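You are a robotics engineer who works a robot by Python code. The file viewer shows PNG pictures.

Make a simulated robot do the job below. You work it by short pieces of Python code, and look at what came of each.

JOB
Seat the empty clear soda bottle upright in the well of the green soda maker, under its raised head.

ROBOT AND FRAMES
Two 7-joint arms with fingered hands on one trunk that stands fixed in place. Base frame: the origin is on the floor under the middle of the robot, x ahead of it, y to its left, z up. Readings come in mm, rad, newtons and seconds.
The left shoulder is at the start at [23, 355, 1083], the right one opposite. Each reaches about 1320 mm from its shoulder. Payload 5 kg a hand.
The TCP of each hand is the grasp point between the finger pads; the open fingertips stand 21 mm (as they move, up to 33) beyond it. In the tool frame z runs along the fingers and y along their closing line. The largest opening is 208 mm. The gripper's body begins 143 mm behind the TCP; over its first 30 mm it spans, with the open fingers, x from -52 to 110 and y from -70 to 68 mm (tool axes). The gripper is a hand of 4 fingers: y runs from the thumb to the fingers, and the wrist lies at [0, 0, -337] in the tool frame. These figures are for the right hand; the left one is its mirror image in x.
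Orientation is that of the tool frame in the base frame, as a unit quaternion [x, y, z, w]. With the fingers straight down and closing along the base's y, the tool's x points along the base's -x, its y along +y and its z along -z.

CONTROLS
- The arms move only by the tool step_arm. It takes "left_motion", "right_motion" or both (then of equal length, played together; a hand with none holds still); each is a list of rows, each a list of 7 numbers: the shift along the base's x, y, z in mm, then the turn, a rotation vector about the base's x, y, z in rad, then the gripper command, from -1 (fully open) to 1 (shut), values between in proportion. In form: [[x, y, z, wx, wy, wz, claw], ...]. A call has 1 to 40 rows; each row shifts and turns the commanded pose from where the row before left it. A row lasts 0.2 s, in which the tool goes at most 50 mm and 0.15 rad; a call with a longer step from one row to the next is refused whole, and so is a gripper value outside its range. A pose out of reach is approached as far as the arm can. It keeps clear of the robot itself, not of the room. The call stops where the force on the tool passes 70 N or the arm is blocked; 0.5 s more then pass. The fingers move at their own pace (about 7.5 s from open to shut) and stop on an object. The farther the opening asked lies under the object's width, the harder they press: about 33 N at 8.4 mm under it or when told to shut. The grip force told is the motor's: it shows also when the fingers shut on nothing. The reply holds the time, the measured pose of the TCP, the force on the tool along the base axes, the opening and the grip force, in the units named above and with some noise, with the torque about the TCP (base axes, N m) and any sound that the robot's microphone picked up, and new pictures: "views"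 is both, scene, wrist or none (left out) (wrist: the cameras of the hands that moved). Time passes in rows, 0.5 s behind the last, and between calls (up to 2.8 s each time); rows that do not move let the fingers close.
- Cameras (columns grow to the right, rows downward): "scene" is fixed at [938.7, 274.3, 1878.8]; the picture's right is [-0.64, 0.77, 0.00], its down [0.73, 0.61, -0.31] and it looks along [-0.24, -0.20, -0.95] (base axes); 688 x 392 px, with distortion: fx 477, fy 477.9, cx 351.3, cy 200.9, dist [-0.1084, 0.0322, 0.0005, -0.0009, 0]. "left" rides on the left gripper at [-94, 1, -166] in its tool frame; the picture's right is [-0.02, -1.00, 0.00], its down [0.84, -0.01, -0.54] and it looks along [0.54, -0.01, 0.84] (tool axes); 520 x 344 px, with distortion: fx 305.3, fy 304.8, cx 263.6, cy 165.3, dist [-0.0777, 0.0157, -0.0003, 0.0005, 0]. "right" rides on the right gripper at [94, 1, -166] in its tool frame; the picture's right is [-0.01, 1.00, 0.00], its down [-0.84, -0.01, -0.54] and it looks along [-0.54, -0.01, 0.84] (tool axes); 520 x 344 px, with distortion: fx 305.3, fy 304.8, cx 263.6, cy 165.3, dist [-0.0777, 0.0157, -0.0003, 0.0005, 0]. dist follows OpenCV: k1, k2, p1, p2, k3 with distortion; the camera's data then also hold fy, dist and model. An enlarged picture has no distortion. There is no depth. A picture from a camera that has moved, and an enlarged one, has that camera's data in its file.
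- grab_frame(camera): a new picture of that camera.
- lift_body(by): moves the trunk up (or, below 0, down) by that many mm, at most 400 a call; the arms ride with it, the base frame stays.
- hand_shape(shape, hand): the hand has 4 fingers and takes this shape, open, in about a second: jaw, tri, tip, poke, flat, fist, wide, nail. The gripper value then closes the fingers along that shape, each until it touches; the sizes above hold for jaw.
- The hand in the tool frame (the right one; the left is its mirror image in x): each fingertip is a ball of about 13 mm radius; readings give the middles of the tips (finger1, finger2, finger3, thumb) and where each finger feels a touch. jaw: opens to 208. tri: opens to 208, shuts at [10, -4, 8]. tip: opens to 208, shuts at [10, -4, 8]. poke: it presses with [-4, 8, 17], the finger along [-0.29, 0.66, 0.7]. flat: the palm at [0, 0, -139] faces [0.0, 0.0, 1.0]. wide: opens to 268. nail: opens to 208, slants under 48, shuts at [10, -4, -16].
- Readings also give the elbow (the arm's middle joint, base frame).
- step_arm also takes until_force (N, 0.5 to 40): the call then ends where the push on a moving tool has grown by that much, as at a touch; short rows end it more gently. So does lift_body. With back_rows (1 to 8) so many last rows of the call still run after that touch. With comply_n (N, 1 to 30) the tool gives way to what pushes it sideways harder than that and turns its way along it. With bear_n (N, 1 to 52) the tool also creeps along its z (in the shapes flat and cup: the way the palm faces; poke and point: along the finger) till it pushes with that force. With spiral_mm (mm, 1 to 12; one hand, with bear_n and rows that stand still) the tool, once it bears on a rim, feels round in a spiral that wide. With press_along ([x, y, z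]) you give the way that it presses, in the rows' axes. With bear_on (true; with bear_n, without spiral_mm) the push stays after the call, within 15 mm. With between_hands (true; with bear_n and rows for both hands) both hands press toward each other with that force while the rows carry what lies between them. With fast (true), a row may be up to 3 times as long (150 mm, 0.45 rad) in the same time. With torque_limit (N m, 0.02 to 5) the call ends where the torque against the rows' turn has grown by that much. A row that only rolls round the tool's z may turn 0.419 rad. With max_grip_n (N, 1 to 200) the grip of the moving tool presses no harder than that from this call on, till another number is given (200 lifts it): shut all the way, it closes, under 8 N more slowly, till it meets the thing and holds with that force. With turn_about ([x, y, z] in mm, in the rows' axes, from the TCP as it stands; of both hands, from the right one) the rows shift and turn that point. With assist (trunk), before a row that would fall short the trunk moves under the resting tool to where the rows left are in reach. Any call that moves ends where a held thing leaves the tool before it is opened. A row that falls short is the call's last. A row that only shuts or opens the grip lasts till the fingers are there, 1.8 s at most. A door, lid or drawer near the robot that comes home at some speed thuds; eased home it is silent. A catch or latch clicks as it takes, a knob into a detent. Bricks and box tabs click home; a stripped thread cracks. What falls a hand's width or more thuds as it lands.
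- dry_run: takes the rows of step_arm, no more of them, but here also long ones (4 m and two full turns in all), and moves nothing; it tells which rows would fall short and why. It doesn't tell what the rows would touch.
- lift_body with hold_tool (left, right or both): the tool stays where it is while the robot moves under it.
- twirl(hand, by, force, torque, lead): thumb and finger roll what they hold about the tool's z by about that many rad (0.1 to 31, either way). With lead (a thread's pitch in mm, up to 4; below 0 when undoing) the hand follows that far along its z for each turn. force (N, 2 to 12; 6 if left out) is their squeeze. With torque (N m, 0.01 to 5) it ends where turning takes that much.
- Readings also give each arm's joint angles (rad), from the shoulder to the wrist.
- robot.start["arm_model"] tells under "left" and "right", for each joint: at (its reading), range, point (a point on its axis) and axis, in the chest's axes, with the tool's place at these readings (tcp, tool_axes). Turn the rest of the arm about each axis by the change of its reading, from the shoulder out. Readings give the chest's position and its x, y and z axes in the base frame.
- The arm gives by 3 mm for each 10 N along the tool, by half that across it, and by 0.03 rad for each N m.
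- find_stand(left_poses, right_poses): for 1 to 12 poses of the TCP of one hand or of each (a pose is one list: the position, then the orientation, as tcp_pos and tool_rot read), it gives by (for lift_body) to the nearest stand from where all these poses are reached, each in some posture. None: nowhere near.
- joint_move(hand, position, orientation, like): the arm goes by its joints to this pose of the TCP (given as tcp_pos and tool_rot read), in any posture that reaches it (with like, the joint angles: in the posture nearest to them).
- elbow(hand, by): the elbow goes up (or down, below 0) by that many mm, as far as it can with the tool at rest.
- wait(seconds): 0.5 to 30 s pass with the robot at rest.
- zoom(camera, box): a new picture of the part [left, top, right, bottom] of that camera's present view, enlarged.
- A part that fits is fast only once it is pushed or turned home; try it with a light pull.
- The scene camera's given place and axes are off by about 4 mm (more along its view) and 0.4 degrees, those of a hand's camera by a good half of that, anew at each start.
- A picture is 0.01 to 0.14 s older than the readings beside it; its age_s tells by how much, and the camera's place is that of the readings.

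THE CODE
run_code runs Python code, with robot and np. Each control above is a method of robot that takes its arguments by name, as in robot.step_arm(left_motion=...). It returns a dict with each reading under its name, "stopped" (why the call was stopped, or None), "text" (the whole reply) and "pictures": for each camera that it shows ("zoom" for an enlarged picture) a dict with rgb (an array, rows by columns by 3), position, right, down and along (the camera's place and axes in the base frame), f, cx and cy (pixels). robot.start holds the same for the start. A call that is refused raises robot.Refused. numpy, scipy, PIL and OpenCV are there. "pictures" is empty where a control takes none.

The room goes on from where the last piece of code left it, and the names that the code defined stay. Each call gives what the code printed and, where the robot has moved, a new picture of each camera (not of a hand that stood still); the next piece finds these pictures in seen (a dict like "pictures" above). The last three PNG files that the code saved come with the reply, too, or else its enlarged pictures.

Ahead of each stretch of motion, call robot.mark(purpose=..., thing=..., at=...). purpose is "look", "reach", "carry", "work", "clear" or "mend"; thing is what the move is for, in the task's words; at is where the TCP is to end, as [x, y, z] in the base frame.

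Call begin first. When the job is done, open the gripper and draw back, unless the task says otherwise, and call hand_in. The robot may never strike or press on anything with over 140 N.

Request:
begin()

```text
The code runs in /workdir/runs/start0.
t: 0.0
left_tcp_pos: [630.6, 532.8, 1103.1]
left_tool_rot: [-0.108, 0.994, 0.0, 0.001]
left_ft_force: [-0.9, -0.6, -1.1]
left_ft_torque: [0.01, -0.03, 0.0]
left_gripper_width: 207.7
left_finger_force: 0.1
left_shape: jaw
left_fingertips: [[-28.9, 117.2, 8.6], [28.6, 116.9, 7.9], [29.7, -117.3, 8.5], [-28.9, -116.8, 8.3]]
left_joint angles: [-0.353, 2.377, 0.518, 1.63, 2.311, -1.543, 2.197]
left_elbow: [189.0, 696.2, 1428.7]
right_tcp_pos: [648.8, -185.4, 1108.9]
right_tool_rot: [-0.107, 0.994, 0.0, 0.0]
right_ft_force: [0.4, 0.2, -0.4]
right_ft_torque: [0.01, 0.0, -0.02]
right_gripper_width: 207.9
right_finger_force: 0.1
right_shape: jaw
right_fingertips: [[28.4, 115.4, 9.0], [-28.7, 116.0, 8.7], [-29.4, -116.1, 9.3], [28.9, -116.9, 8.0]]
right_joint angles: [2.039, 0.52, -1.475, 1.58, -1.154, 1.876, 2.499]
right_elbow: [436.2, -574.5, 1289.7]
trunk travel left (down, up): [-461.0, 160.0]
chest position: [2.7, -0.1, 1083.6]
chest axes: [[0.9999, 0.0, -0.0101], [0.0, 1.0, 0.0], [0.0101, 0.0, 0.9999]]
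at 0 s; pictures: scene, right, left
```

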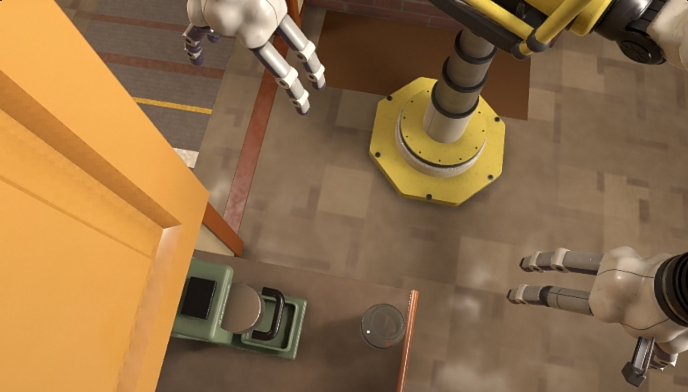

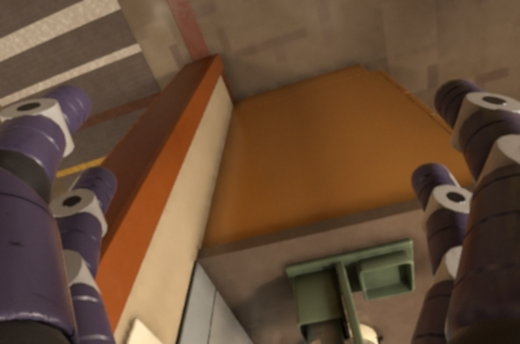

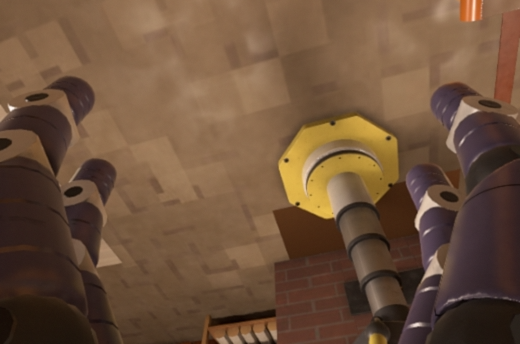

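```python
from PIL import Image
import cv2
s=robot.start
print(s.keys())
for k,p in s['pictures'].items():
    print(k,{a:(b if a!='rgb' else b.shape) for a,b in p.items()})
print(s['arm_model'])
z1=robot.zoom(camera='scene',box=[160,230,330,380])
z2=robot.zoom(camera='scene',box=[330,270,440,380])
z3=robot.zoom(camera='right',box=[260,210,440,344])
for z in (z1,z2,z3):
    p=z['pictures']['zoom'];print({a:(b if a!='rgb' else b.shape) for a,b in p.items()})
```

```text
dict_keys(['stopped', 'text', 't', 'left_tcp_pos', 'left_tool_rot', 'left_ft_force', 'left_ft_torque', 'left_gripper_width', 'left_finger_force', 'left_shape', 'left_fingertips', 'left_joint angles', 'left_elbow', 'right_tcp_pos', 'right_tool_rot', 'right_ft_force', 'right_ft_torque', 'right_gripper_width', 'right_finger_force', 'right_shape', 'right_fingertips', 'right_joint angles', 'right_elbow', 'trunk travel left (down, up)', 'chest position', 'chest axes', 'pictures', 'arm_model'])
scene {'position': array([ 938.7,  274.3, 1878.8]), 'right': array([-0.6388,  0.7693,  0.    ]), 'down': array([ 0.7309,  0.607 , -0.312 ]), 'along': array([-0.24  , -0.1993, -0.9501]), 'f': 477.0, 'cx': 351.3, 'cy': 200.9, 'fy': 477.9, 'dist': array([-0.1084,  0.0322,  0.0005, -0.0009,  0.    ]), 'model': 'radial', 'age_s': 0.053, 'rgb': (392, 688, 3)}
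right {'position': array([ 555.7, -205.8, 1274.8]), 'right': array([-1.99e-01,  9.80e-01,  5.00e-04]), 'down': array([0.8257, 0.1673, 0.5388]), 'along': array([ 0.5279,  0.1077, -0.8425]), 'f': 305.3, 'cx': 263.6, 'cy': 165.3, 'fy': 304.8, 'dist': array([-0.0777,  0.0157, -0.0003,  0.0005,  0.    ]), 'model': 'radial', 'age_s': 0.046, 'rgb': (344, 520, 3)}
left {'position': array([ 722.3,  555.4, 1269.4]), 'right': array([ 2.295e-01, -9.733e-01,  1.000e-04]), 'down': array([-0.8206, -0.1935,  0.5378]), 'along': array([-0.5234, -0.1235, -0.8431]), 'f': 305.3, 'cx': 263.6, 'cy': 165.3, 'fy': 304.8, 'dist': array([-0.0777,  0.0157, -0.0003,  0.0005,  0.    ]), 'model': 'radial', 'age_s': 0.037, 'rgb': (344, 520, 3)}
{'left': {'at': [-0.35256, 2.37696, 0.51801, 1.62996, 2.31099, -1.54305, 2.19702], 'range': [[-1.15192, 2.96706], [-0.40143, 2.56563], [-2.56563, 2.56563], [0.03491, 2.51327], [-2.86234, 2.86234], [-2.00713, 2.00713], [-3.00197, 3.00197]], 'point': [[20.0, 268.6, 0.0], [20.0, 355.3, 0.0], [58.1, 461.1, 103.5], [181.7, 694.8, 345.9], [331.1, 659.9, 368.4], [624.5, 532.7, 362.5], [625.1, 532.7, 307.5]], 'axis': [[0.0, -1.0, 0.0], [0.9385, 0.0, -0.3453], [-0.2492, -0.6923, -0.6773], [0.257, 0.627, -0.7354], [-0.9174, 0.3976, 0.0184], [-0.3978, -0.9175, -0.0042], [-0.0103, -0.0001, 0.9999]], 'slides': [False, False, False, False, False, False, False], 'tcp': [628.0, 532.7, 25.3], 'tool_axes': [[-0.9765, -0.2154, -0.0101], [-0.2153, 0.9765, -0.0021], [0.0103, 0.0001, -0.9999]]}, 'right': {'at': [2.03872, 0.52063, -1.47498, 1.57987, -1.15366, 1.87658, 2.49879], 'range': [[-1.15192, 2.96706], [-0.40143, 2.56563], [-2.56563, 2.56563], [0.03491, 2.51327], [-2.86234, 2.86234], [-2.00713, 2.00713], [-3.00197, 3.00197]], 'point': [[20.0, -268.6, 0.0], [20.0, -355.3, 0.0], [138.4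, -431.4, 59.8], [429.4, -576.7, 210.8], [517.3, -464.2, 271.4], [642.6, -186.6, 369.0], [643.1, -186.6, 314.0]], 'axis': [[0.0, -1.0, 0.0], [0.451, 0.0, -0.8925], [0.7743, -0.4974, 0.3912], [-0.4914, -0.083, 0.867], [0.3917, 0.868, 0.3051], [-0.9103, 0.4139, -0.0091], [0.0101, 0.0003, -0.9999]], 'slides': [False, False, False, False, False, False, False], 'tcp': [646.0, -186.5, 31.9], 'tool_axes': [[-0.9767, -0.2143, -0.0099], [-0.2143, 0.9768, -0.0019], [0.0101, 0.0003, -0.9999]]}}
{'position': array([ 938.7,  274.3, 1878.8]), 'right': array([-0.6388,  0.7693,  0.    ]), 'down': array([ 0.7309,  0.607 , -0.312 ]), 'along': array([-0.24  , -0.1993, -0.9501]), 'f': 1194.3, 'cx': 617.3, 'cy': -72.9, 'age_s': 0.053, 'rgb': (389, 688, 3)}
{'position': array([ 938.7,  274.3, 1878.8]), 'right': array([-0.6388,  0.7693,  0.    ]), 'down': array([ 0.7309,  0.607 , -0.312 ]), 'along': array([-0.24  , -0.1993, -0.9501]), 'f': 1641.5, 'cx': 225.4, 'cy': -238.0, 'age_s': 0.053, 'rgb': (389, 688, 3)}
{'position': array([ 555.7, -205.8, 1274.8]), 'right': array([-1.99e-01,  9.80e-01,  5.00e-04]), 'down': array([0.8257, 0.1673, 0.5388]), 'along': array([ 0.5279,  0.1077, -0.8425]), 'f': 737.8, 'cx': 40.4, 'cy': -108.4, 'age_s': 0.046, 'rgb': (347, 520, 3)}
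at 0 s; pictures: 002_zoom.png, 003_zoom.png, 004_zoom.png
```

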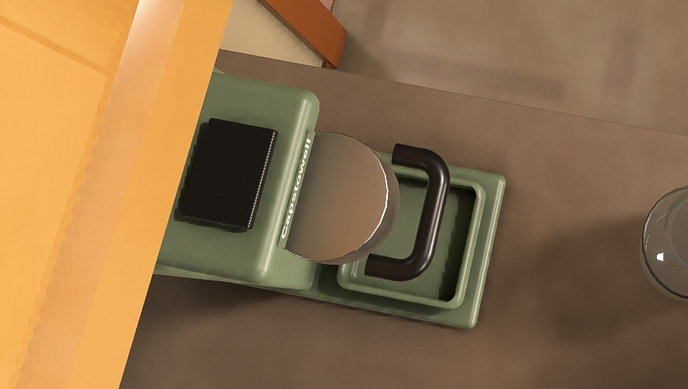

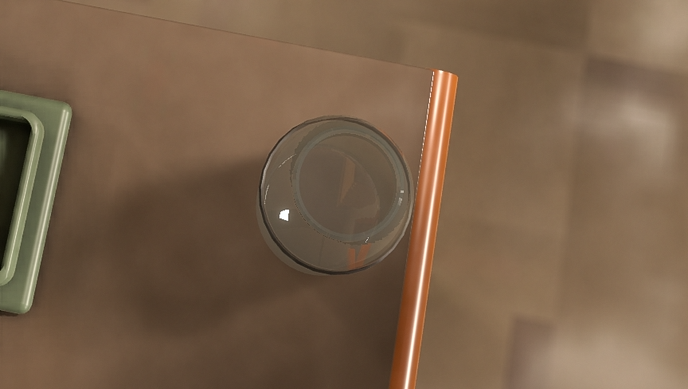

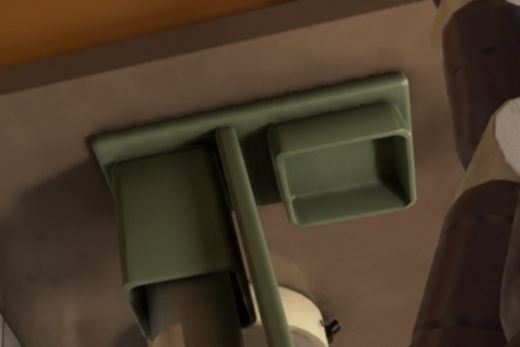

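```python
from scipy.spatial.transform import Rotation as R
np.set_printoptions(precision=3,suppress=True)
def ray(p,u,v):
    fx=p['f'];fy=p.get('fy',fx)
    if 'dist' in p:
        K=np.array([[fx,0,p['cx']],[0,fy,p['cy']],[0,0,1]])
        x,y=cv2.undistortPointsIter(np.array([[[u,v]]],float),K,np.array(p['dist']),None,None,(3,50,1e-8))[0,0]
    else:
        x=(u-p['cx'])/fx;y=(v-p['cy'])/fy
    d=x*np.array(p['right'])+y*np.array(p['down'])+np.array(p['along'])
    return np.array(p['position'],float),d/np.linalg.norm(d)
def onz(p,u,v,z):
    o,d=ray(p,u,v);return o+d*(z-o[2])/d[2]
def tri(*obs):
    A=np.zeros((3,3));b=np.zeros(3);rs=[]
    for p,u,v in obs:
        o,d=ray(p,u,v);M=np.eye(3)-np.outer(d,d);A+=M;b+=M@o;rs.append((o,M))
    X=np.linalg.solve(A,b)
    return X,[round(float(np.linalg.norm(M@(X-o))),1) for o,M in rs]
def proj(p,X):
    X=np.atleast_2d(X)-p['position']
    x=X@p['right']/(X@p['along']);y=X@p['down']/(X@p['along'])
    if 'dist' in p:
        k1,k2,p1,p2,k3=p['dist'];r2=x*x+y*y;k=1+k1*r2+k2*r2*r2
        x,y=x*k+2*p1*x*y+p2*(r2+2*x*x),y*k+p1*(r2+2*y*y)+2*p2*x*y
    return np.c_[p['cx']+p['f']*x,p['cy']+p.get('fy',p['f'])*y]
Z1,Z2,Z3=[z['pictures']['zoom'] for z in (z1,z2,z3)]
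S0,R0,L0=[s['pictures'][k] for k in ('scene','right','left')]
print('base corner',tri((Z1,504,177),(Z3,405,76)))
print('well corner near front',tri((Z1,483,189),(Z3,408,131)))
print('well corner far front',tri((Z1,459,305),(Z3,413,205)))
print('well corner far back',tri((Z1,339,285),(Z3,295,225)))
print('rail end',tri((Z2,446,72),(L0,470,20)))
a=robot.zoom(camera='right',box=[150,190,300,344])
b=robot.zoom(camera='right',box=[310,280,410,344])
c=robot.zoom(camera='scene',box=[100,150,440,392])
```

```text
base corner (array([908.242, 136.783, 888.18 ]), [6.2, 6.2])
well corner near front (array([927.615, 134.452, 922.518]), [5.1, 5.1])
well corner far front (array([1004.946,  177.76 ,  923.463]), [4.1, 4.1])
well corner far back (array([1052.174,   98.545,  921.526]), [5.9, 5.9])
rail end (array([744.805, 291.908, 858.358]), [4.1, 4.1])
at 0 s; pictures: 005_zoom.png, 006_zoom.png, 007_zoom.png
```

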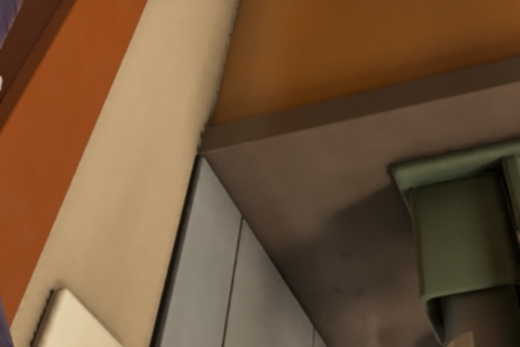

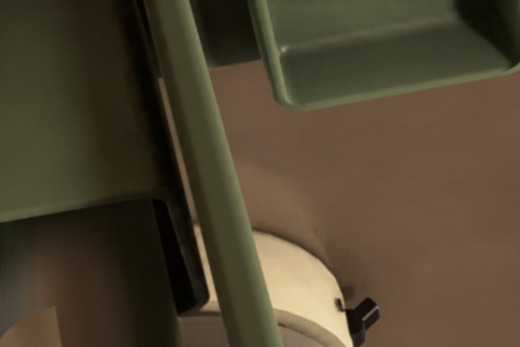

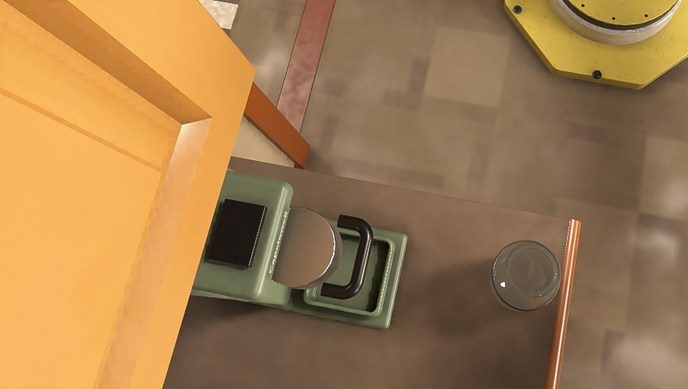

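```python
for z in (1100,1150,1200,1250,1300,1350):
    print(z,'head top c',onz(Z1,324,197,z),'edge',onz(Z1,388,207,z),'handle',onz(Z1,438,215,z))
for z in (870,1000,1050,1100):
    print(z,'bottle',onz(Z2,337,195,z),np.linalg.norm(onz(Z2,259,195,z)-onz(Z2,415,195,z)),'inner',onz(Z2,346,185,z))
print('rail',onz(Z2,446,72,865),onz(Z2,403,385,865))
print('side edge',onz(Z2,60,0,870),onz(Z2,430,68,870),onz(Z1,222,49,870))
print('R side edge',onz(R0,197,260,870),onz(R0,420,208,870))
def Rtool(yaw_deg,pitch_deg=0):
    a=np.radians(yaw_deg);p=np.radians(pitch_deg)
    z=np.array([np.cos(a)*np.cos(p),np.sin(a)*np.cos(p),-np.sin(p)])
    y=np.array([-np.sin(a),np.cos(a),0]);x=np.cross(y,z)
    return R.from_matrix(np.c_[x,y,z])
for yaw in (-60,-45,-30):
    q=Rtool(yaw).as_quat().tolist()
    print(yaw,robot.find_stand(left_poses=[[845,290,980]+q,[990,116,1040]+q,[990,116,990]+q,[760,430,1080]+q])['text'])
a=robot.zoom(camera='scene',box=[350,294,414,358])
```

```text
1100 head top c [1001.314   82.729 1100.   ] edge [ 979.757  118.464 1100.   ] handle [ 963.078  146.334 1100.   ]
1150 head top c [ 997.294   95.029 1150.   ] edge [ 977.121  128.469 1150.   ] handle [ 961.513  154.55  1150.   ]
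1200 head top c [ 993.274  107.328 1200.   ] edge [ 974.485  138.474 1200.   ] handle [ 959.948  162.765 1200.   ]
1250 head top c [ 989.254  119.627 1250.   ] edge [ 971.849  148.479 1250.   ] handle [ 958.383  170.981 1250.   ]
1300 head top c [ 985.234  131.926 1300.   ] edge [ 969.213  158.484 1300.   ] handle [ 956.818  179.197 1300.   ]
1350 head top c [ 981.214  144.225 1350.   ] edge [ 966.578  168.489 1350.   ] handle [ 955.253  187.412 1350.   ]
870 bottle [850.141 287.119 870.   ] 92.85735546102416 inner [842.19  287.651 870.   ]
1000 bottle [ 861.553  285.467 1000.   ] 80.89120140676849 inner [ 854.627  285.931 1000.   ]
1050 bottle [ 865.943  284.831 1050.   ] 76.28883446282397 inner [ 859.41   285.269 1050.   ]
1100 bottle [ 870.332  284.196 1100.   ] 71.68646751887954 inner [ 864.194  284.607 1100.   ]
rail [749.994 293.107 865.   ] [908.609 382.755 865.   ]
side edge [868.097  82.939 870.   ] [755.231 284.046 870.   ] [ 985.996 -128.394  870.   ]
R side edge [1055.607 -239.506  870.   ] [842.483 135.12  870.   ]
-60 by: -100.0
-45 by: 0.0
-30 by: 0.0
at 0 s; pictures: scene, 011_zoom.png
```

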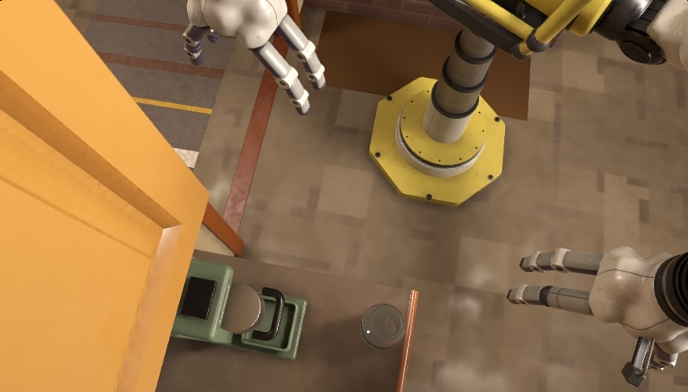

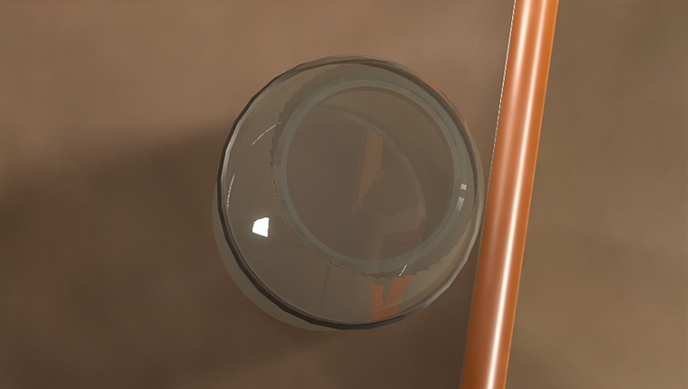

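```python
def claw(w): return float(np.clip(1-2*w/208,-1,1))
p0=np.array(s['left_tcp_pos']);R_0=R.from_quat(s['left_tool_rot'])
for yaw in (-60,-52,-45,-35):
    Rg=Rtool(yaw);d=Rg.as_matrix()[:,2]
    B=np.array([862,285,965.])
    pre=B-150*d;pre[2]=1070
    W=np.array([990,116,1030.])
    pts=[pre,B-60*d,B,B+[0,0,65],W,W-[0,0,45],W-[0,0,45]-180*d]
    rows=[list(pre-p0)+list((Rg*R_0.inv()).as_rotvec())+[claw(140)]]
    for a,b in zip(pts[:-1],pts[1:]): rows.append(list(b-a)+[0,0,0,claw(140)])
    r=robot.dry_run(left_motion=[[float(x) for x in q] for q in rows])
    print(yaw,r['text'])
```

```text
-60 left hand would fall short: row 1, 2, 3, 4, 5, 6, 7 (row 1: joint 1, 5 at its end (1 is at the shoulder); short by 22.0 mm and 0.209 rad; another posture of the arm reaches the last pose; with assist the robot looks for a place from which the rows are in reach)
left fingertips at the last pose, as now bent (base frame): [[1006.0, 323.0, 1014.0], [1005.0, 323.0, 956.0], [803.0, 206.0, 956.0], [803.0, 206.0, 1014.0]]
-52 left hand would fall short: row 1, 2, 3, 4, 5, 6, 7 (row 1: joint 1, 5 at its end (1 is at the shoulder); short by 14.0 mm and 0.14 rad; another posture of the arm reaches the last pose; with assist the robot looks for a place from which the rows are in reach)
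left fingertips at the last pose, as now bent (base frame): [[977.0, 323.0, 1014.0], [976.0, 323.0, 956.0], [792.0, 179.0, 956.0], [792.0, 179.0, 1014.0]]
-45 left hand would fall short: row 1, 2, 3, 4, 5 (row 1: joint 1, 5 at its end (1 is at the shoulder); short by 7.0 mm and 0.07 rad; another posture of the arm reaches the last pose; with assist the robot looks for a place from which the rows are in reach)
left fingertips at the last pose, as now bent (base frame): [[951.0, 320.0, 1014.0], [951.0, 320.0, 956.0], [786.0, 155.0, 956.0], [786.0, 155.0, 1014.0]]
-35 left hand would fall short: row 1, 2, 3, 4, 5, 6, 7 (row 1: joint 1, 7 at its end (1 is at the shoulder); short by 6.0 mm and 0.052 rad; another posture of the arm reaches the last pose; with assist the robot looks for a place from which the rows are in reach)
left fingertips at the last pose, as now bent (base frame): [[916.0, 310.0, 1014.0], [916.0, 310.0, 956.0], [782.0, 119.0, 956.0], [782.0, 119.0, 1014.0]]
at 0 s; pictures: scene
```

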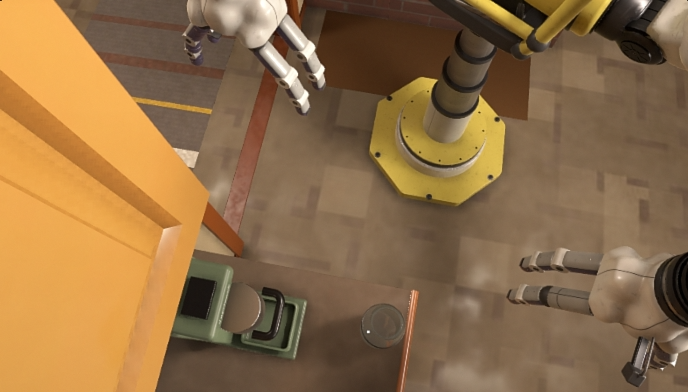

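```python
from scipy.optimize import least_squares
AM=s['arm_model']
CP=np.array(s['chest position']);CA=np.array(s['chest axes']).T
def fk(q,hand='left',cp=None,full=False):
    m=AM[hand];cp=CP if cp is None else cp
    Rm=np.eye(3);t=np.zeros(3);pts=[]
    for i in range(7):
        a=np.array(m['axis'][i]);a=a/np.linalg.norm(a);p=np.array(m['point'][i])
        pts.append(cp+CA@(Rm@p+t))
        Ri=R.from_rotvec(a*(q[i]-m['at'][i])).as_matrix()
        t=Rm@(p-Ri@p)+t;Rm=Rm@Ri
    P=cp+CA@(Rm@np.array(m['tcp'])+t);RR=CA@Rm@np.array(m['tool_axes']).T
    return (P,RR,np.array(pts)) if full else (P,RR)
q0=np.array(AM['left']['at']);rng=np.array(AM['left']['range'])
print(fk(q0,full=True))
def ik(P,Rt,qi,hand='left',w=0.01,cp=None,marg=0.05):
    def f(q):
        p,r=fk(q,hand,cp)
        return np.r_[(p-P)/100,R.from_matrix(r@Rt.as_matrix().T).as_rotvec()*3,w*(q-qi)]
    lo,hi=rng[:,0]+marg,rng[:,1]-marg
    r=least_squares(f,np.clip(qi,lo+1e-4,hi-1e-4),bounds=(lo,hi))
    return r.x,np.linalg.norm(r.fun[:6])
rs=np.random.RandomState(0)
Rg=Rtool(-48);d=Rg.as_matrix()[:,2];pre=B-150*d;pre[2]=1070
sol=[]
for i in range(60):
    qi=q0 if i==0 else rs.uniform(rng[:,0],rng[:,1])
    q,e=ik(pre,Rg,qi)
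    if e<0.01:
        sol.append((np.abs(q-q0).max(),np.minimum(q-rng[:,0],rng[:,1]-q).min(),q,fk(q,full=True)[2][3]))
for a in sorted(sol,key=lambda x:x[0]): print(round(a[0],2),round(a[1],2),a[2],a[3].round())
```

```text
(array([ 630.893,  532.6  , 1102.555]), array([[-0.977, -0.215,  0.   ],
       [-0.215,  0.977,  0.   ],
       [-0.   ,  0.   , -1.   ]]), array([[  22.698,  268.5  , 1083.398],
       [  22.698,  355.2  , 1083.398],
       [  61.84 ,  461.   , 1186.503],
       [ 187.875,  694.7  , 1427.63 ],
       [ 337.488,  659.8  , 1448.619],
       [ 630.799,  532.6  , 1439.756],
       [ 630.843,  532.6  , 1384.756]]))
1.3 0.51 [ 0.362  1.126 -0.095  2.006  2.035 -0.549  0.901] [134. 814. 887.]
1.32 0.51 [ 0.352  1.053 -0.034  2.006  1.943 -0.62   0.959] [143. 797. 857.]
1.33 0.51 [ 0.371  1.16  -0.128  2.006  2.085 -0.516  0.867] [131. 820. 902.]
1.34 0.51 [ 0.351  1.038 -0.022  2.006  1.926 -0.635  0.968] [145. 794. 851.]
1.36 0.51 [ 0.351  1.019 -0.008  2.006  1.906 -0.654  0.98 ] [147. 789. 844.]
1.51 0.51 [ 0.362  0.865  0.094  2.006  1.764 -0.814  1.044] [170. 745. 788.]
1.64 0.51 [ 0.387  0.734  0.171  2.006  1.668 -0.955  1.071] [194. 701. 749.]
1.92 0.06 [ 0.824  1.423 -0.774  2.006  2.804 -0.311  0.277] [ 114.  855. 1033.]
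1.93 0.05 [ 0.835  1.424 -0.786  2.006  2.812 -0.31   0.27 ] [ 114.  855. 1035.]
1.93 0.05 [ 0.834  1.424 -0.785  2.006  2.812 -0.31   0.27 ] [ 114.  855. 1034.]
1.94 0.19 [-0.961  1.705  0.893  2.006  0.37   0.314  2.79 ] [ 116.  856. 1119.]
1.98 0.12 [-1.034  1.698  0.974  2.006  0.326  0.31   2.828] [ 116.  857. 1113.]
2.32 0.36 [-0.386  2.21  -0.052  2.006  1.347  0.775  2.062] [ 174.  765. 1348.]
2.32 0.27 [ 0.68   0.055  0.606  2.006  1.222 -1.734  0.972] [362. 405. 705.]
2.39 0.05 [ 1.833  1.459 -1.87   2.006  0.186  0.3    2.952] [ 115.  858. 1096.]
2.39 0.05 [ 1.833  1.459 -1.87   2.006  0.186  0.3    2.952] [ 115.  858. 1096.]
2.39 0.05 [ 1.834  1.459 -1.87   2.006  0.186  0.3    2.952] [ 115.  858. 1096.]
2.39 0.05 [ 1.836  1.459 -1.872  2.006  0.187  0.3    2.952] [ 115.  858. 1096.]
2.42 0.06 [ 1.861  1.458 -1.9    2.006  0.199  0.301  2.941] [ 115.  858. 1097.]
2.42 0.14 [ 0.759 -0.048  0.7    2.006  1.132 -1.863  0.917] [391. 355. 729.]
3.03 0.05 [ 2.413  1.398 -2.516  2.006  0.549  0.339  2.633] [ 118.  854. 1144.]
3.33 0.05 [2.413 0.032 2.516 2.006 1.958 1.791 2.145] [ 387.  393. 1439.]
3.33 0.05 [2.413 0.032 2.516 2.006 1.958 1.791 2.146] [ 387.  393. 1439.]
3.33 0.05 [2.413 0.032 2.516 2.006 1.958 1.791 2.146] [ 387.  393. 1439.]
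3.33 0.05 [2.413 0.032 2.516 2.006 1.958 1.791 2.146] [ 387.  393. 1439.]
3.33 0.05 [2.413 0.032 2.516 2.006 1.958 1.791 2.146] [ 387.  393. 1439.]
3.33 0.05 [2.413 0.032 2.516 2.006 1.958 1.791 2.146] [ 387.  393. 1439.]
3.33 0.05 [2.413 0.032 2.516 2.006 1.958 1.791 2.146] [ 387.  393. 1439.]
3.37 0.05 [ 2.304 -0.1    2.388  2.006 -1.054 -1.957 -0.912] [ 423.  330. 1400.]
3.37 0.05 [ 2.304 -0.1    2.388  2.006 -1.054 -1.957 -0.912] [ 423.  330. 1400.]
3.48 0.07 [ 2.316 -0.087  2.402  2.006  2.073  1.94   2.22 ] [ 419.  336. 1405.]
4.18 0.44 [-0.382  2.125  0.006  2.006 -1.873 -0.686 -1.043] [ 160.  788. 1317.]
4.26 0.51 [ 0.454  0.507  0.301  2.006 -1.619  1.206 -2.064] [244. 612. 701.]
4.26 0.51 [ 0.404  0.669  0.209  2.006 -1.518  1.026 -2.064] [208. 677. 733.]
4.27 0.51 [ 0.475  0.45   0.335  2.006 -1.654  1.27  -2.068] [257. 588. 694.]
4.31 0.45 [ 0.588  0.206  0.491  2.006 -1.809  1.553 -2.115] [321. 476. 686.]
4.32 0.51 [ 0.353  0.942  0.045  2.006 -1.312  0.733 -2.124] [158. 768. 815.]
4.38 0.51 [ 0.352  1.05  -0.031  2.006 -1.202  0.623 -2.181] [143. 797. 856.]
4.47 0.05 [ 0.826 -0.121  0.777  2.006 -2.087  1.957 -2.276] [412. 320. 754.]
4.73 0.47 [ 0.492  1.318 -0.36   2.006 -0.728  0.379 -2.529] [118. 845. 975.]
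4.79 0.41 [ 0.534  1.343 -0.42   2.006 -0.655  0.361 -2.59 ] [117. 848. 988.]
4.89 0.31 [ 0.624  1.379 -0.537  2.006 -0.531  0.336 -2.696] [ 116.  852. 1007.]
4.9 0.05 [ 2.413  1.399 -2.516  2.006 -2.593 -0.339 -0.507] [ 118.  854. 1143.]
4.92 0.26 [-0.74   1.74   0.64   2.006 -2.605 -0.337 -0.496] [ 118.  854. 1142.]
5.12 0.05 [ 2.111  1.443 -2.172  2.006 -2.812 -0.31  -0.316] [ 116.  857. 1113.]
5.12 0.05 [ 2.11   1.443 -2.172  2.006 -2.812 -0.31  -0.316] [ 116.  857. 1113.]
5.12 0.05 [-1.028  1.699  0.967  2.006 -2.812 -0.31  -0.316] [ 116.  857. 1114.]
5.12 0.05 [ 2.111  1.443 -2.172  2.006 -2.812 -0.31  -0.316] [ 116.  857. 1113.]
5.12 0.05 [ 2.108  1.443 -2.169  2.006 -2.812 -0.31  -0.316] [ 116.  857. 1113.]
5.15 0.05 [ 0.962  1.44  -0.929  2.006 -0.239  0.303 -2.952] [ 114.  857. 1046.]
5.15 0.05 [ 0.963  1.44  -0.93   2.006 -0.239  0.303 -2.952] [ 114.  857. 1046.]
5.15 0.05 [ 0.962  1.44  -0.929  2.006 -0.239  0.303 -2.952] [ 114.  857. 1046.]
at 0 s; pictures: none, as the robot has not moved
```

```python
Rg=Rtool(-52);d=Rg.as_matrix()[:,2];pre=B-190*d;pre[2]=1085
q1,e=ik(pre,Rg,np.array([0.36,1.15,-0.1,2.0,2.0,-0.55,0.9]));print(pre,q1,e)
for t in np.linspace(0,1,11):
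    P,RR,pts=fk(q0+(q1-q0)*t,full=True)
    tips=np.array([P+RR@np.array(x) for x in s['left_fingertips']])
    print(round(t,1),P.round(),RR[:,2],'elbow',pts[3].round(),'min tip-bottle',np.linalg.norm(tips[:,:2]-B[:2],axis=1).min().round(),tips[:,2].min().round())
q=q1
for P in [B-80*d,B,B+[0,0,65],W,W-[0,0,45],W-[0,0,45]-180*d]:
    q,e=ik(P,Rg,q);print(P.round(),q,round(e,4),fk(q,full=True)[2][[3,5]].round().tolist())
print(proj(S0,np.array([[134,814,887],[134,814,0],[500,750,1000],[500,750,0.]])),proj(L0,np.array([[134,814,887],[134,814,0.]])))
```

```text
[ 745.024  434.722 1085.   ] [ 0.324  1.091  0.04   1.931  2.163 -0.734  0.789] 2.3829482285481898e-05
0.0 [ 631.  533. 1103.] [ 0.  0. -1.] elbow [ 188.  695. 1428.] min tip-bottle 226.0 1094.0
0.1 [ 634.  564. 1093.] [ 0.098 -0.118 -0.988] elbow [ 151.  742. 1392.] min tip-bottle 249.0 1068.0
0.2 [ 639.  587. 1080.] [ 0.197 -0.231 -0.953] elbow [ 119.  782. 1347.] min tip-bottle 269.0 1040.0
0.3 [ 646.  600. 1066.] [ 0.293 -0.339 -0.894] elbow [  92.  815. 1295.] min tip-bottle 284.0 1013.0
0.4 [ 656.  603. 1053.] [ 0.382 -0.439 -0.813] elbow [  72.  840. 1237.] min tip-bottle 293.0 990.0
0.5 [ 669.  596. 1041.] [ 0.461 -0.529 -0.712] elbow [  61.  856. 1175.] min tip-bottle 295.0 975.0
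0.6 [ 684.  580. 1035.] [ 0.527 -0.609 -0.593] elbow [  58.  864. 1111.] min tip-bottle 289.0 968.0
0.7 [ 701.  554. 1035.] [ 0.578 -0.676 -0.458] elbow [  64.  863. 1047.] min tip-bottle 276.0 972.0
0.8 [ 718.  521. 1042.] [ 0.61  -0.729 -0.312] elbow [ 78. 853. 984.] min tip-bottle 257.0 988.0
0.9 [ 733.  480. 1059.] [ 0.623 -0.766 -0.158] elbow [101. 835. 925.] min tip-bottle 236.0 1016.0
1.0 [ 745.  435. 1085.] [ 0.616 -0.788 -0.   ] elbow [130. 808. 872.] min tip-bottle 216.0 1055.0
[813. 348. 965.] [ 0.414  0.889 -0.201  1.855  1.989 -0.656  0.705] 0.0 [[185.0, 746.0, 797.0], [605.0, 614.0, 965.0]]
[862. 285. 965.] [ 0.567  0.794 -0.35   1.79   1.852 -0.619  0.787] 0.0 [[246.0, 710.0, 791.0], [654.0, 551.0, 965.0]]
[ 862.  285. 1030.] [ 0.667  0.831 -0.375  1.813  1.809 -0.632  0.924] 0.0 [[266.0, 722.0, 824.0], [654.0, 551.0, 1030.0]]
[ 990.  116. 1030.] [ 0.93   0.503 -0.596  1.52   1.558 -0.591  0.993] 0.0 [[405.0, 582.0, 831.0], [782.0, 382.0, 1030.0]]
[990. 116. 985.] [ 0.871  0.49  -0.583  1.505  1.596 -0.574  0.901] 0.0 [[391.0, 577.0, 807.0], [782.0, 382.0, 985.0]]
[879. 258. 985.] [ 0.635  0.747 -0.382  1.774  1.76  -0.628  0.872] 0.0 [[275.0, 691.0, 793.0], [672.0, 524.0, 985.0]]
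[[752.508 222.261]
 [581.431 281.804]
 [694.086 329.936]
 [518.91  345.079]] [[ 74.17  276.334]
 [176.684 109.207]]
at 0 s; pictures: none, as the robot has not moved
```

```python
robot.mark(purpose='reach',thing='empty clear soda bottle',at=[862,285,970])
r=robot.joint_move(hand='left',position=[float(x) for x in pre],orientation=Rg.as_quat().tolist(),like=[float(x) for x in q1])
print(r['text'])
```

```text
t: 4.7
left_tcp_pos: [745.6, 435.8, 1085.0]
left_tool_rot: [0.308, 0.636, -0.31, 0.636]
left_ft_force: [0.5, 0.1, -0.7]
left_ft_torque: [0.0, 0.02, 0.01]
left_gripper_width: 207.8
left_finger_force: 0.1
left_shape: jaw
left_fingertips: [[-28.9, 117.2, 8.6], [28.6, 116.9, 7.9], [29.7, -117.3, 8.5], [-28.9, -116.8, 8.3]]
left_joint angles: [-0.298, 2.065, -0.052, 1.932, 1.0, 0.742, 2.344]
left_elbow: [131.2, 806.6, 1303.4]
right_tcp_pos: [648.6, -185.4, 1109.1]
right_tool_rot: [-0.107, 0.994, 0.0, 0.0]
right_ft_force: [-0.5, -0.3, -0.3]
right_ft_torque: [0.01, -0.02, 0.0]
right_gripper_width: 207.9
right_finger_force: 0.0
right_shape: jaw
right_fingertips: [[28.4, 115.4, 9.0], [-28.7, 116.0, 8.7], [-29.4, -116.1, 9.3], [28.9, -116.9, 8.0]]
right_joint angles: [2.039, 0.522, -1.475, 1.581, -1.154, 1.876, 2.499]
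right_elbow: [436.2, -574.5, 1289.7]
trunk travel left (down, up): [-461.0, 160.0]
chest position: [2.6, -0.1, 1084.0]
chest axes: [[1.0, 0.0, -0.0099], [0.0, 1.0, 0.0], [0.0099, 0.0, 1.0]]
at 5 s; pictures: scene, left
```

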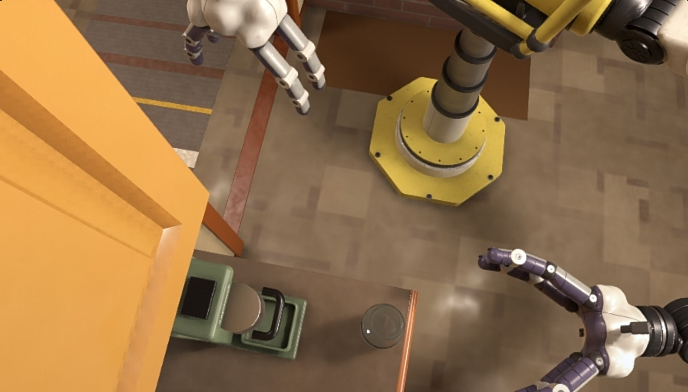

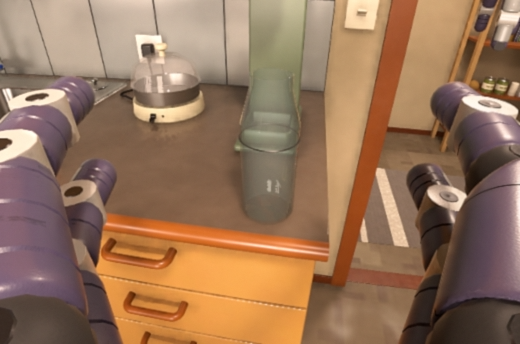

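```python
r1=r;L1=seen['left']
za=robot.zoom(camera='left',box=[200,55,340,235])['pictures']['zoom']
zb=robot.zoom(camera='left',box=[215,95,325,168])['pictures']['zoom']
zc=robot.zoom(camera='left',box=[200,0,350,100])['pictures']['zoom']
for p in (za,zb,zc): print({a:(b if a!='rgb' else b.shape) for a,b in p.items()})
for n,p in (('a',za),('b',zb),('c',zc)):
    Image.fromarray(p['rgb']).resize((p['rgb'].shape[1]*2,p['rgb'].shape[0]*2),Image.BICUBIC).save(n+'.png')
```

```text
{'position': array([ 641.7,  566.5, 1179.5]), 'right': array([-0.786, -0.618,  0.016]), 'down': array([-0.343,  0.415, -0.843]), 'along': array([ 0.514, -0.668, -0.538]), 'f': 579.9, 'cx': 247.5, 'cy': 212.7, 'age_s': 0.041, 'rgb': (347, 520, 3)}
{'position': array([ 641.7,  566.5, 1179.5]), 'right': array([-0.786, -0.618,  0.016]), 'down': array([-0.343,  0.415, -0.843]), 'along': array([ 0.514, -0.668, -0.538]), 'f': 1434.5, 'cx': 229.7, 'cy': 333.4, 'age_s': 0.041, 'rgb': (347, 520, 3)}
{'position': array([ 641.7,  566.5, 1179.5]), 'right': array([-0.786, -0.618,  0.016]), 'down': array([-0.343,  0.415, -0.843]), 'along': array([ 0.514, -0.668, -0.538]), 'f': 1011.8, 'cx': 221.1, 'cy': 564.2, 'age_s': 0.041, 'rgb': (347, 520, 3)}
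at 5 s; pictures: a.png, b.png, c.png
```

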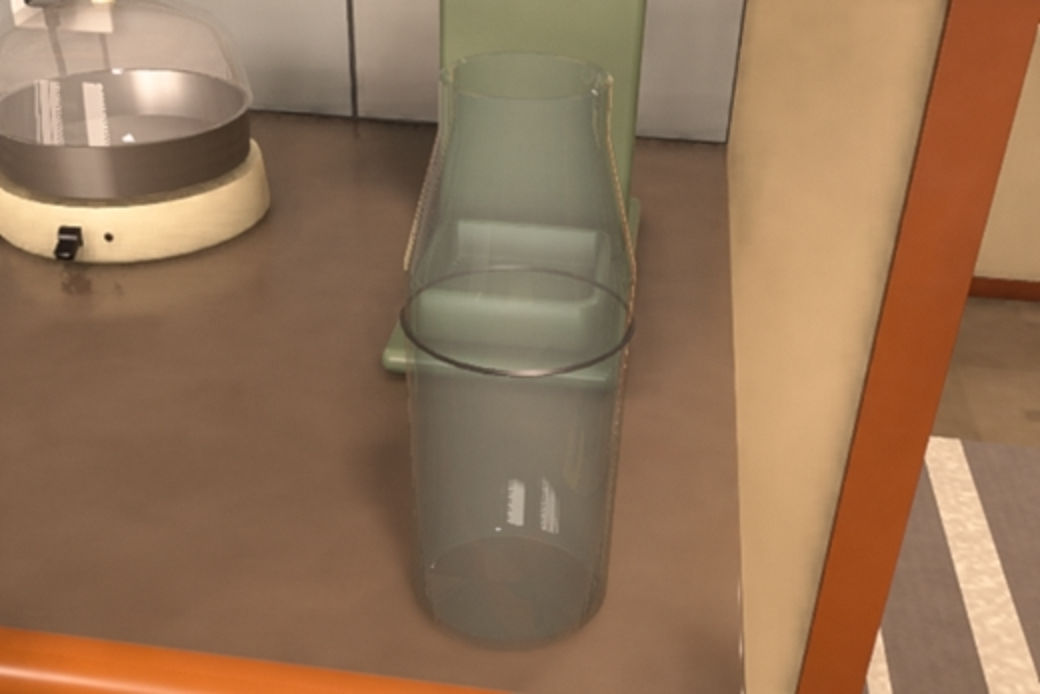

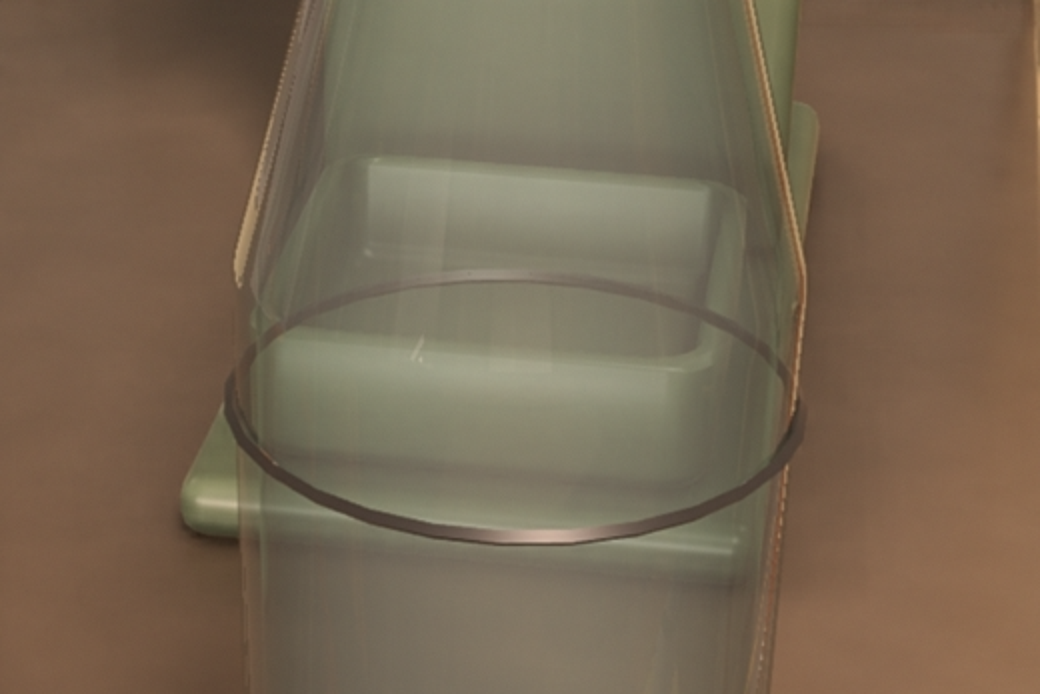

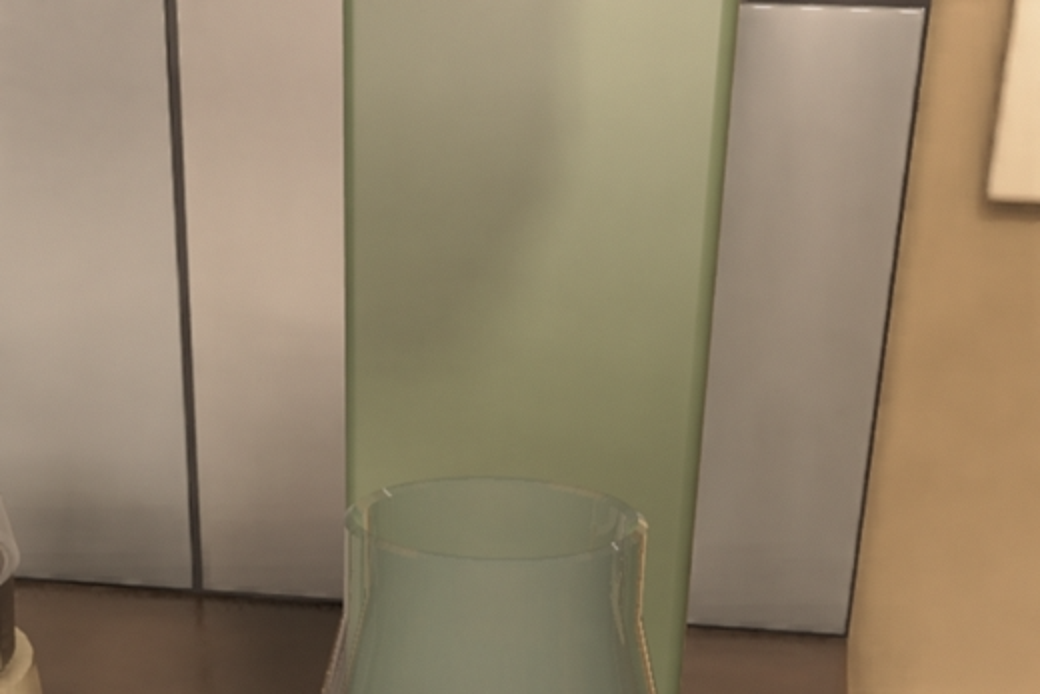

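```python
ZB=robot.zoom(camera='scene',box=[350,294,414,358])['pictures']['zoom']
def fitcirc(obs,x0):
    def f(x):
        out=[]
        for p,pts in obs:
            th=np.linspace(0,2*np.pi,1440)
            C=np.c_[x[0]+x[3]*np.cos(th),x[1]+x[3]*np.sin(th),np.full_like(th,x[2])]
            uv=proj(p,C);sc=np.linalg.norm(x[:3]-p['position'])/p['f']
            for u in pts: out.append(np.linalg.norm(uv-u,axis=1).min()*sc)
        return np.array(out)
    r=least_squares(f,x0,diff_step=1e-4);return r.x,np.abs(r.fun).max()
ringL=np.array([[224,402],[806,420],[530,546],[510,271],[350,517],[700,519]])/2
ringS=np.array([[218,192],[485,192],[351,57],[350,330]])
print('ring',fitcirc([(zb,ringL),(ZB,ringS)],np.array([862,285,1000,40.])))
topL=np.array([[344,520],[648,524],[495,476],[495,561]])/2
topS=np.array([[277,175],[463,175],[370,80],[368,270]])
print('top',fitcirc([(zc,topL),(ZB,topS)],np.array([862,285,1075,26.])))
for z in (865,870,875): print('foot',z,onz(za,513/2,643/2,z),onz(za,513/2,535/2,z),onz(za,421/2,588/2,z),onz(za,606/2,588/2,z))
print('well inner back-left top',tri((zb,372/2,160/2),(Z1,345,281),(Z3,299,222)))
print('well inner back-left floor',tri((zb,370/2,256/2),(Z3,294,196)))
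print('base front-left top',tri((zb,192/2,480/2),(Z1,471,325)))
print('well front right top',tri((zb,700/2,366/2),(Z1,483,189),(Z3,408,131)))
o,dd=ray(zc,265,0)
for dist in (450,500,530,570,605,640): print(dist,o+dd*dist)
ZW=robot.zoom(camera='scene',box=[225,280,320,365])['pictures']['zoom']
ZR=robot.zoom(camera='right',box=[340,235,425,305])['pictures']['zoom']
for n,p in (('a',ZW),('b',ZR)):
    Image.fromarray(p['rgb']).resize((p['rgb'].shape[1]*2,p['rgb'].shape[0]*2),Image.BICUBIC).save(n+'.png')
```

```text
ring (array([857.359, 282.343, 995.749,  40.57 ]), np.float64(5.334607447208995))
top (array([ 858.252,  283.029, 1077.756,   26.765]), np.float64(6.362238025927685))
foot 865 [839.371 295.544 865.   ] [880.767 241.451 865.   ] [888.628 293.637 865.   ] [829.367 245.235 865.   ]
foot 870 [836.229 299.852 870.   ] [876.967 246.619 870.   ] [884.703 297.975 870.   ] [826.383 250.343 870.   ]
foot 875 [833.086 304.16  875.   ] [873.166 251.787 875.   ] [880.777 302.313 875.   ] [823.4  255.45 875.  ]
well inner back-left top (array([1041.345,   96.278,  924.385]), [7.7, 9.2, 5.5])
well inner back-left floor (array([1030.4  ,   99.444,  904.972]), [1.6, 1.6])
base front-left top (array([1012.444,  185.35 ,  887.207]), [4.4, 4.4])
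well front right top (array([923.896, 132.038, 923.589]), [5.6, 7.5, 4.4])
450 [ 905.403  202.83  1152.95 ]
500 [ 934.703  162.422 1150.   ]
530 [ 952.283  138.177 1148.23 ]
570 [ 975.723  105.851 1145.87 ]
605 [ 996.234   77.566 1143.805]
640 [1016.744   49.28  1141.74 ]
at 5 s; pictures: a.png, b.png
```

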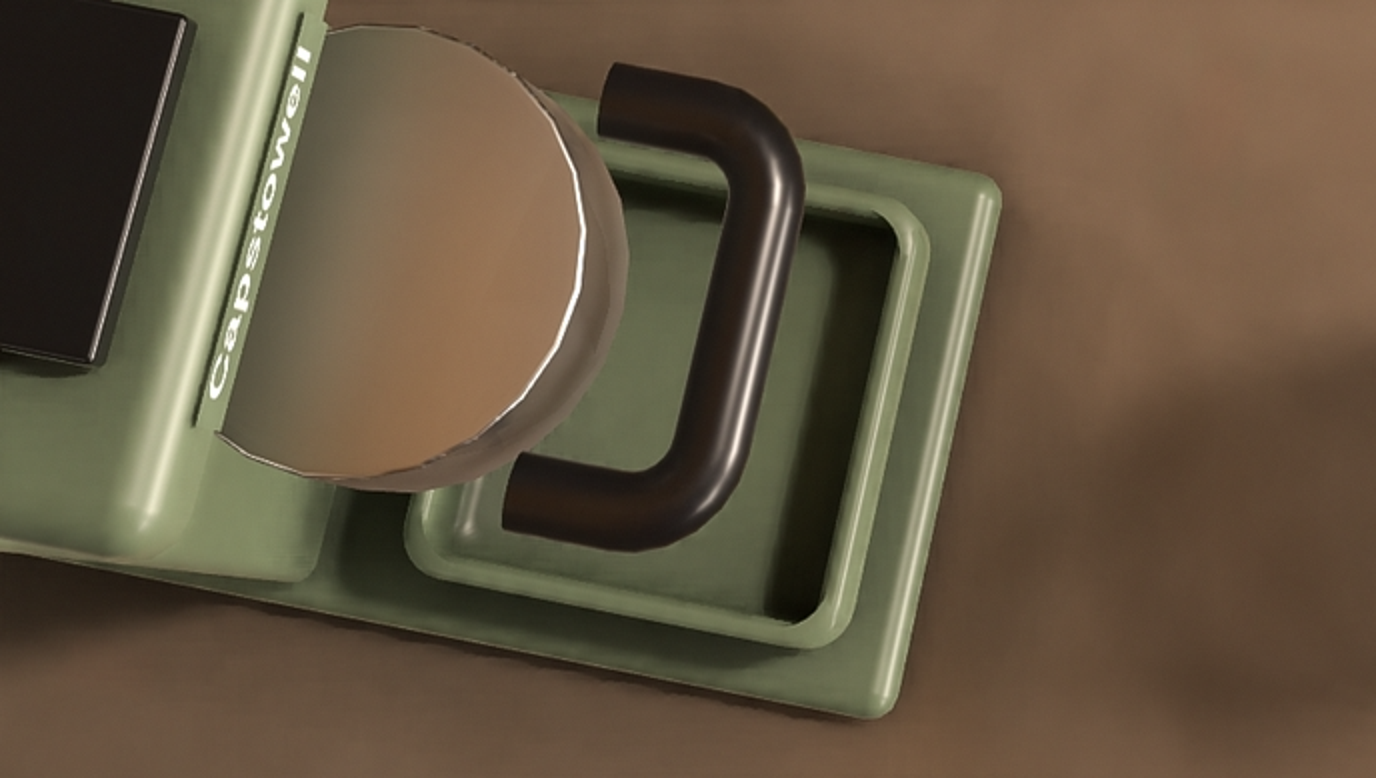

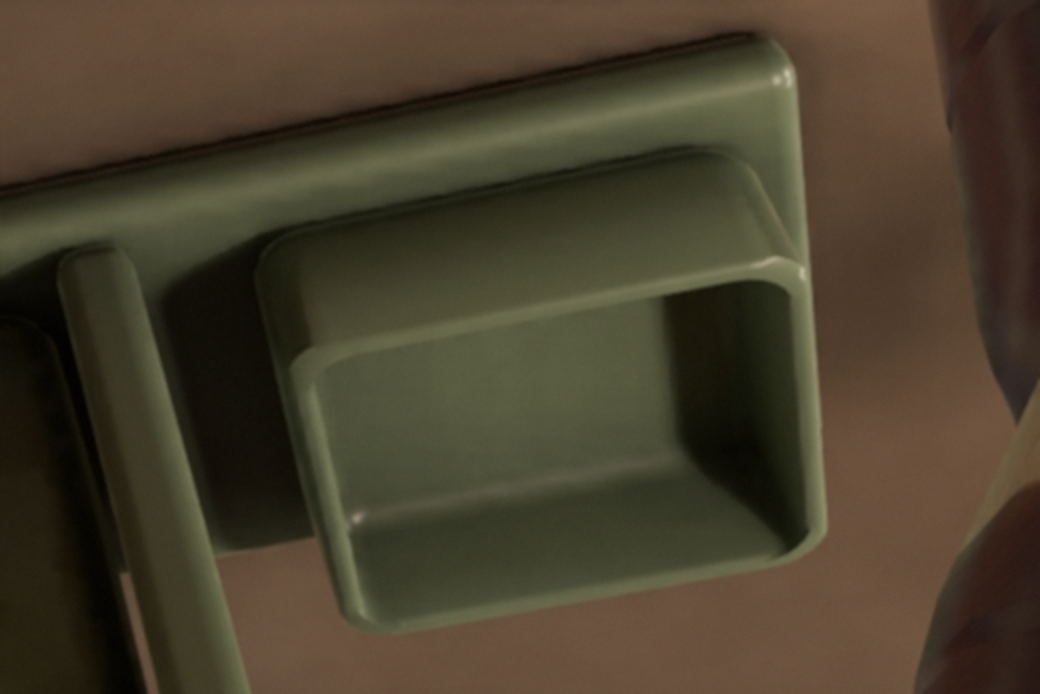

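```python
def pose(r,h='left'): return np.array(r[h+'_tcp_pos']),R.from_quat(r[h+'_tool_rot'])
def tipsw(r,h='left'):
    P,Rr=pose(r,h);return P+Rr.apply(np.array(r[h+'_fingertips']))
def sphere_outline(p,c,rad=13):
    v=c-p['position'];D=np.linalg.norm(v);v/=D
    a=np.cross(v,[0.3,0.5,0.8]);a/=np.linalg.norm(a);b=np.cross(v,a)
    th=np.linspace(0,2*np.pi,40);rr=rad*D/np.sqrt(D*D-rad*rad)
    return proj(p,c+rr*(np.outer(np.cos(th),a)+np.outer(np.sin(th),b)))
def dots(im,uv,col=(0,255,0),k=1,rad=1):
    for u in uv: cv2.circle(im,(int(round((u[0]+.5)*k-.5)),int(round((u[1]+.5)*k-.5))),rad,col,-1)
ims=[];TZ=[]
for c in tipsw(r1):
    u=proj(L1,c)[0]
    p=robot.zoom(camera='left',box=[int(u[0]-48),int(u[1]-32),int(u[0]+48),int(u[1]+32)])['pictures']['zoom'];TZ.append(p)
    im=p['rgb'].copy();dots(im,sphere_outline(p,c));ims.append(im)
Image.fromarray(np.vstack([np.hstack(ims[:2]),np.hstack(ims[2:])])).save('a.png')
ims=[];SZ=[]
for c in [tipsw(r1)[3],tipsw(r1,'right')[0],tipsw(r1,'right')[1],tipsw(r1,'right')[2]]:
    u=proj(S0,c)[0]
    p=robot.zoom(camera='scene',box=[int(u[0]-50),int(u[1]-30),int(u[0]+50),int(u[1]+30)])['pictures']['zoom'];SZ.append(p)
    im=p['rgb'].copy()
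    for cc in np.r_[tipsw(r1),tipsw(r1,'right')]: dots(im,sphere_outline(p,cc))
    ims.append(im);print(p['f'])
Image.fromarray(np.vstack([np.hstack(ims[:2]),np.hstack(ims[2:])])).save('b.png')
```

```text
3010.5
3010.5
3027.8
2882.7
at 5 s; pictures: a.png, b.png
```

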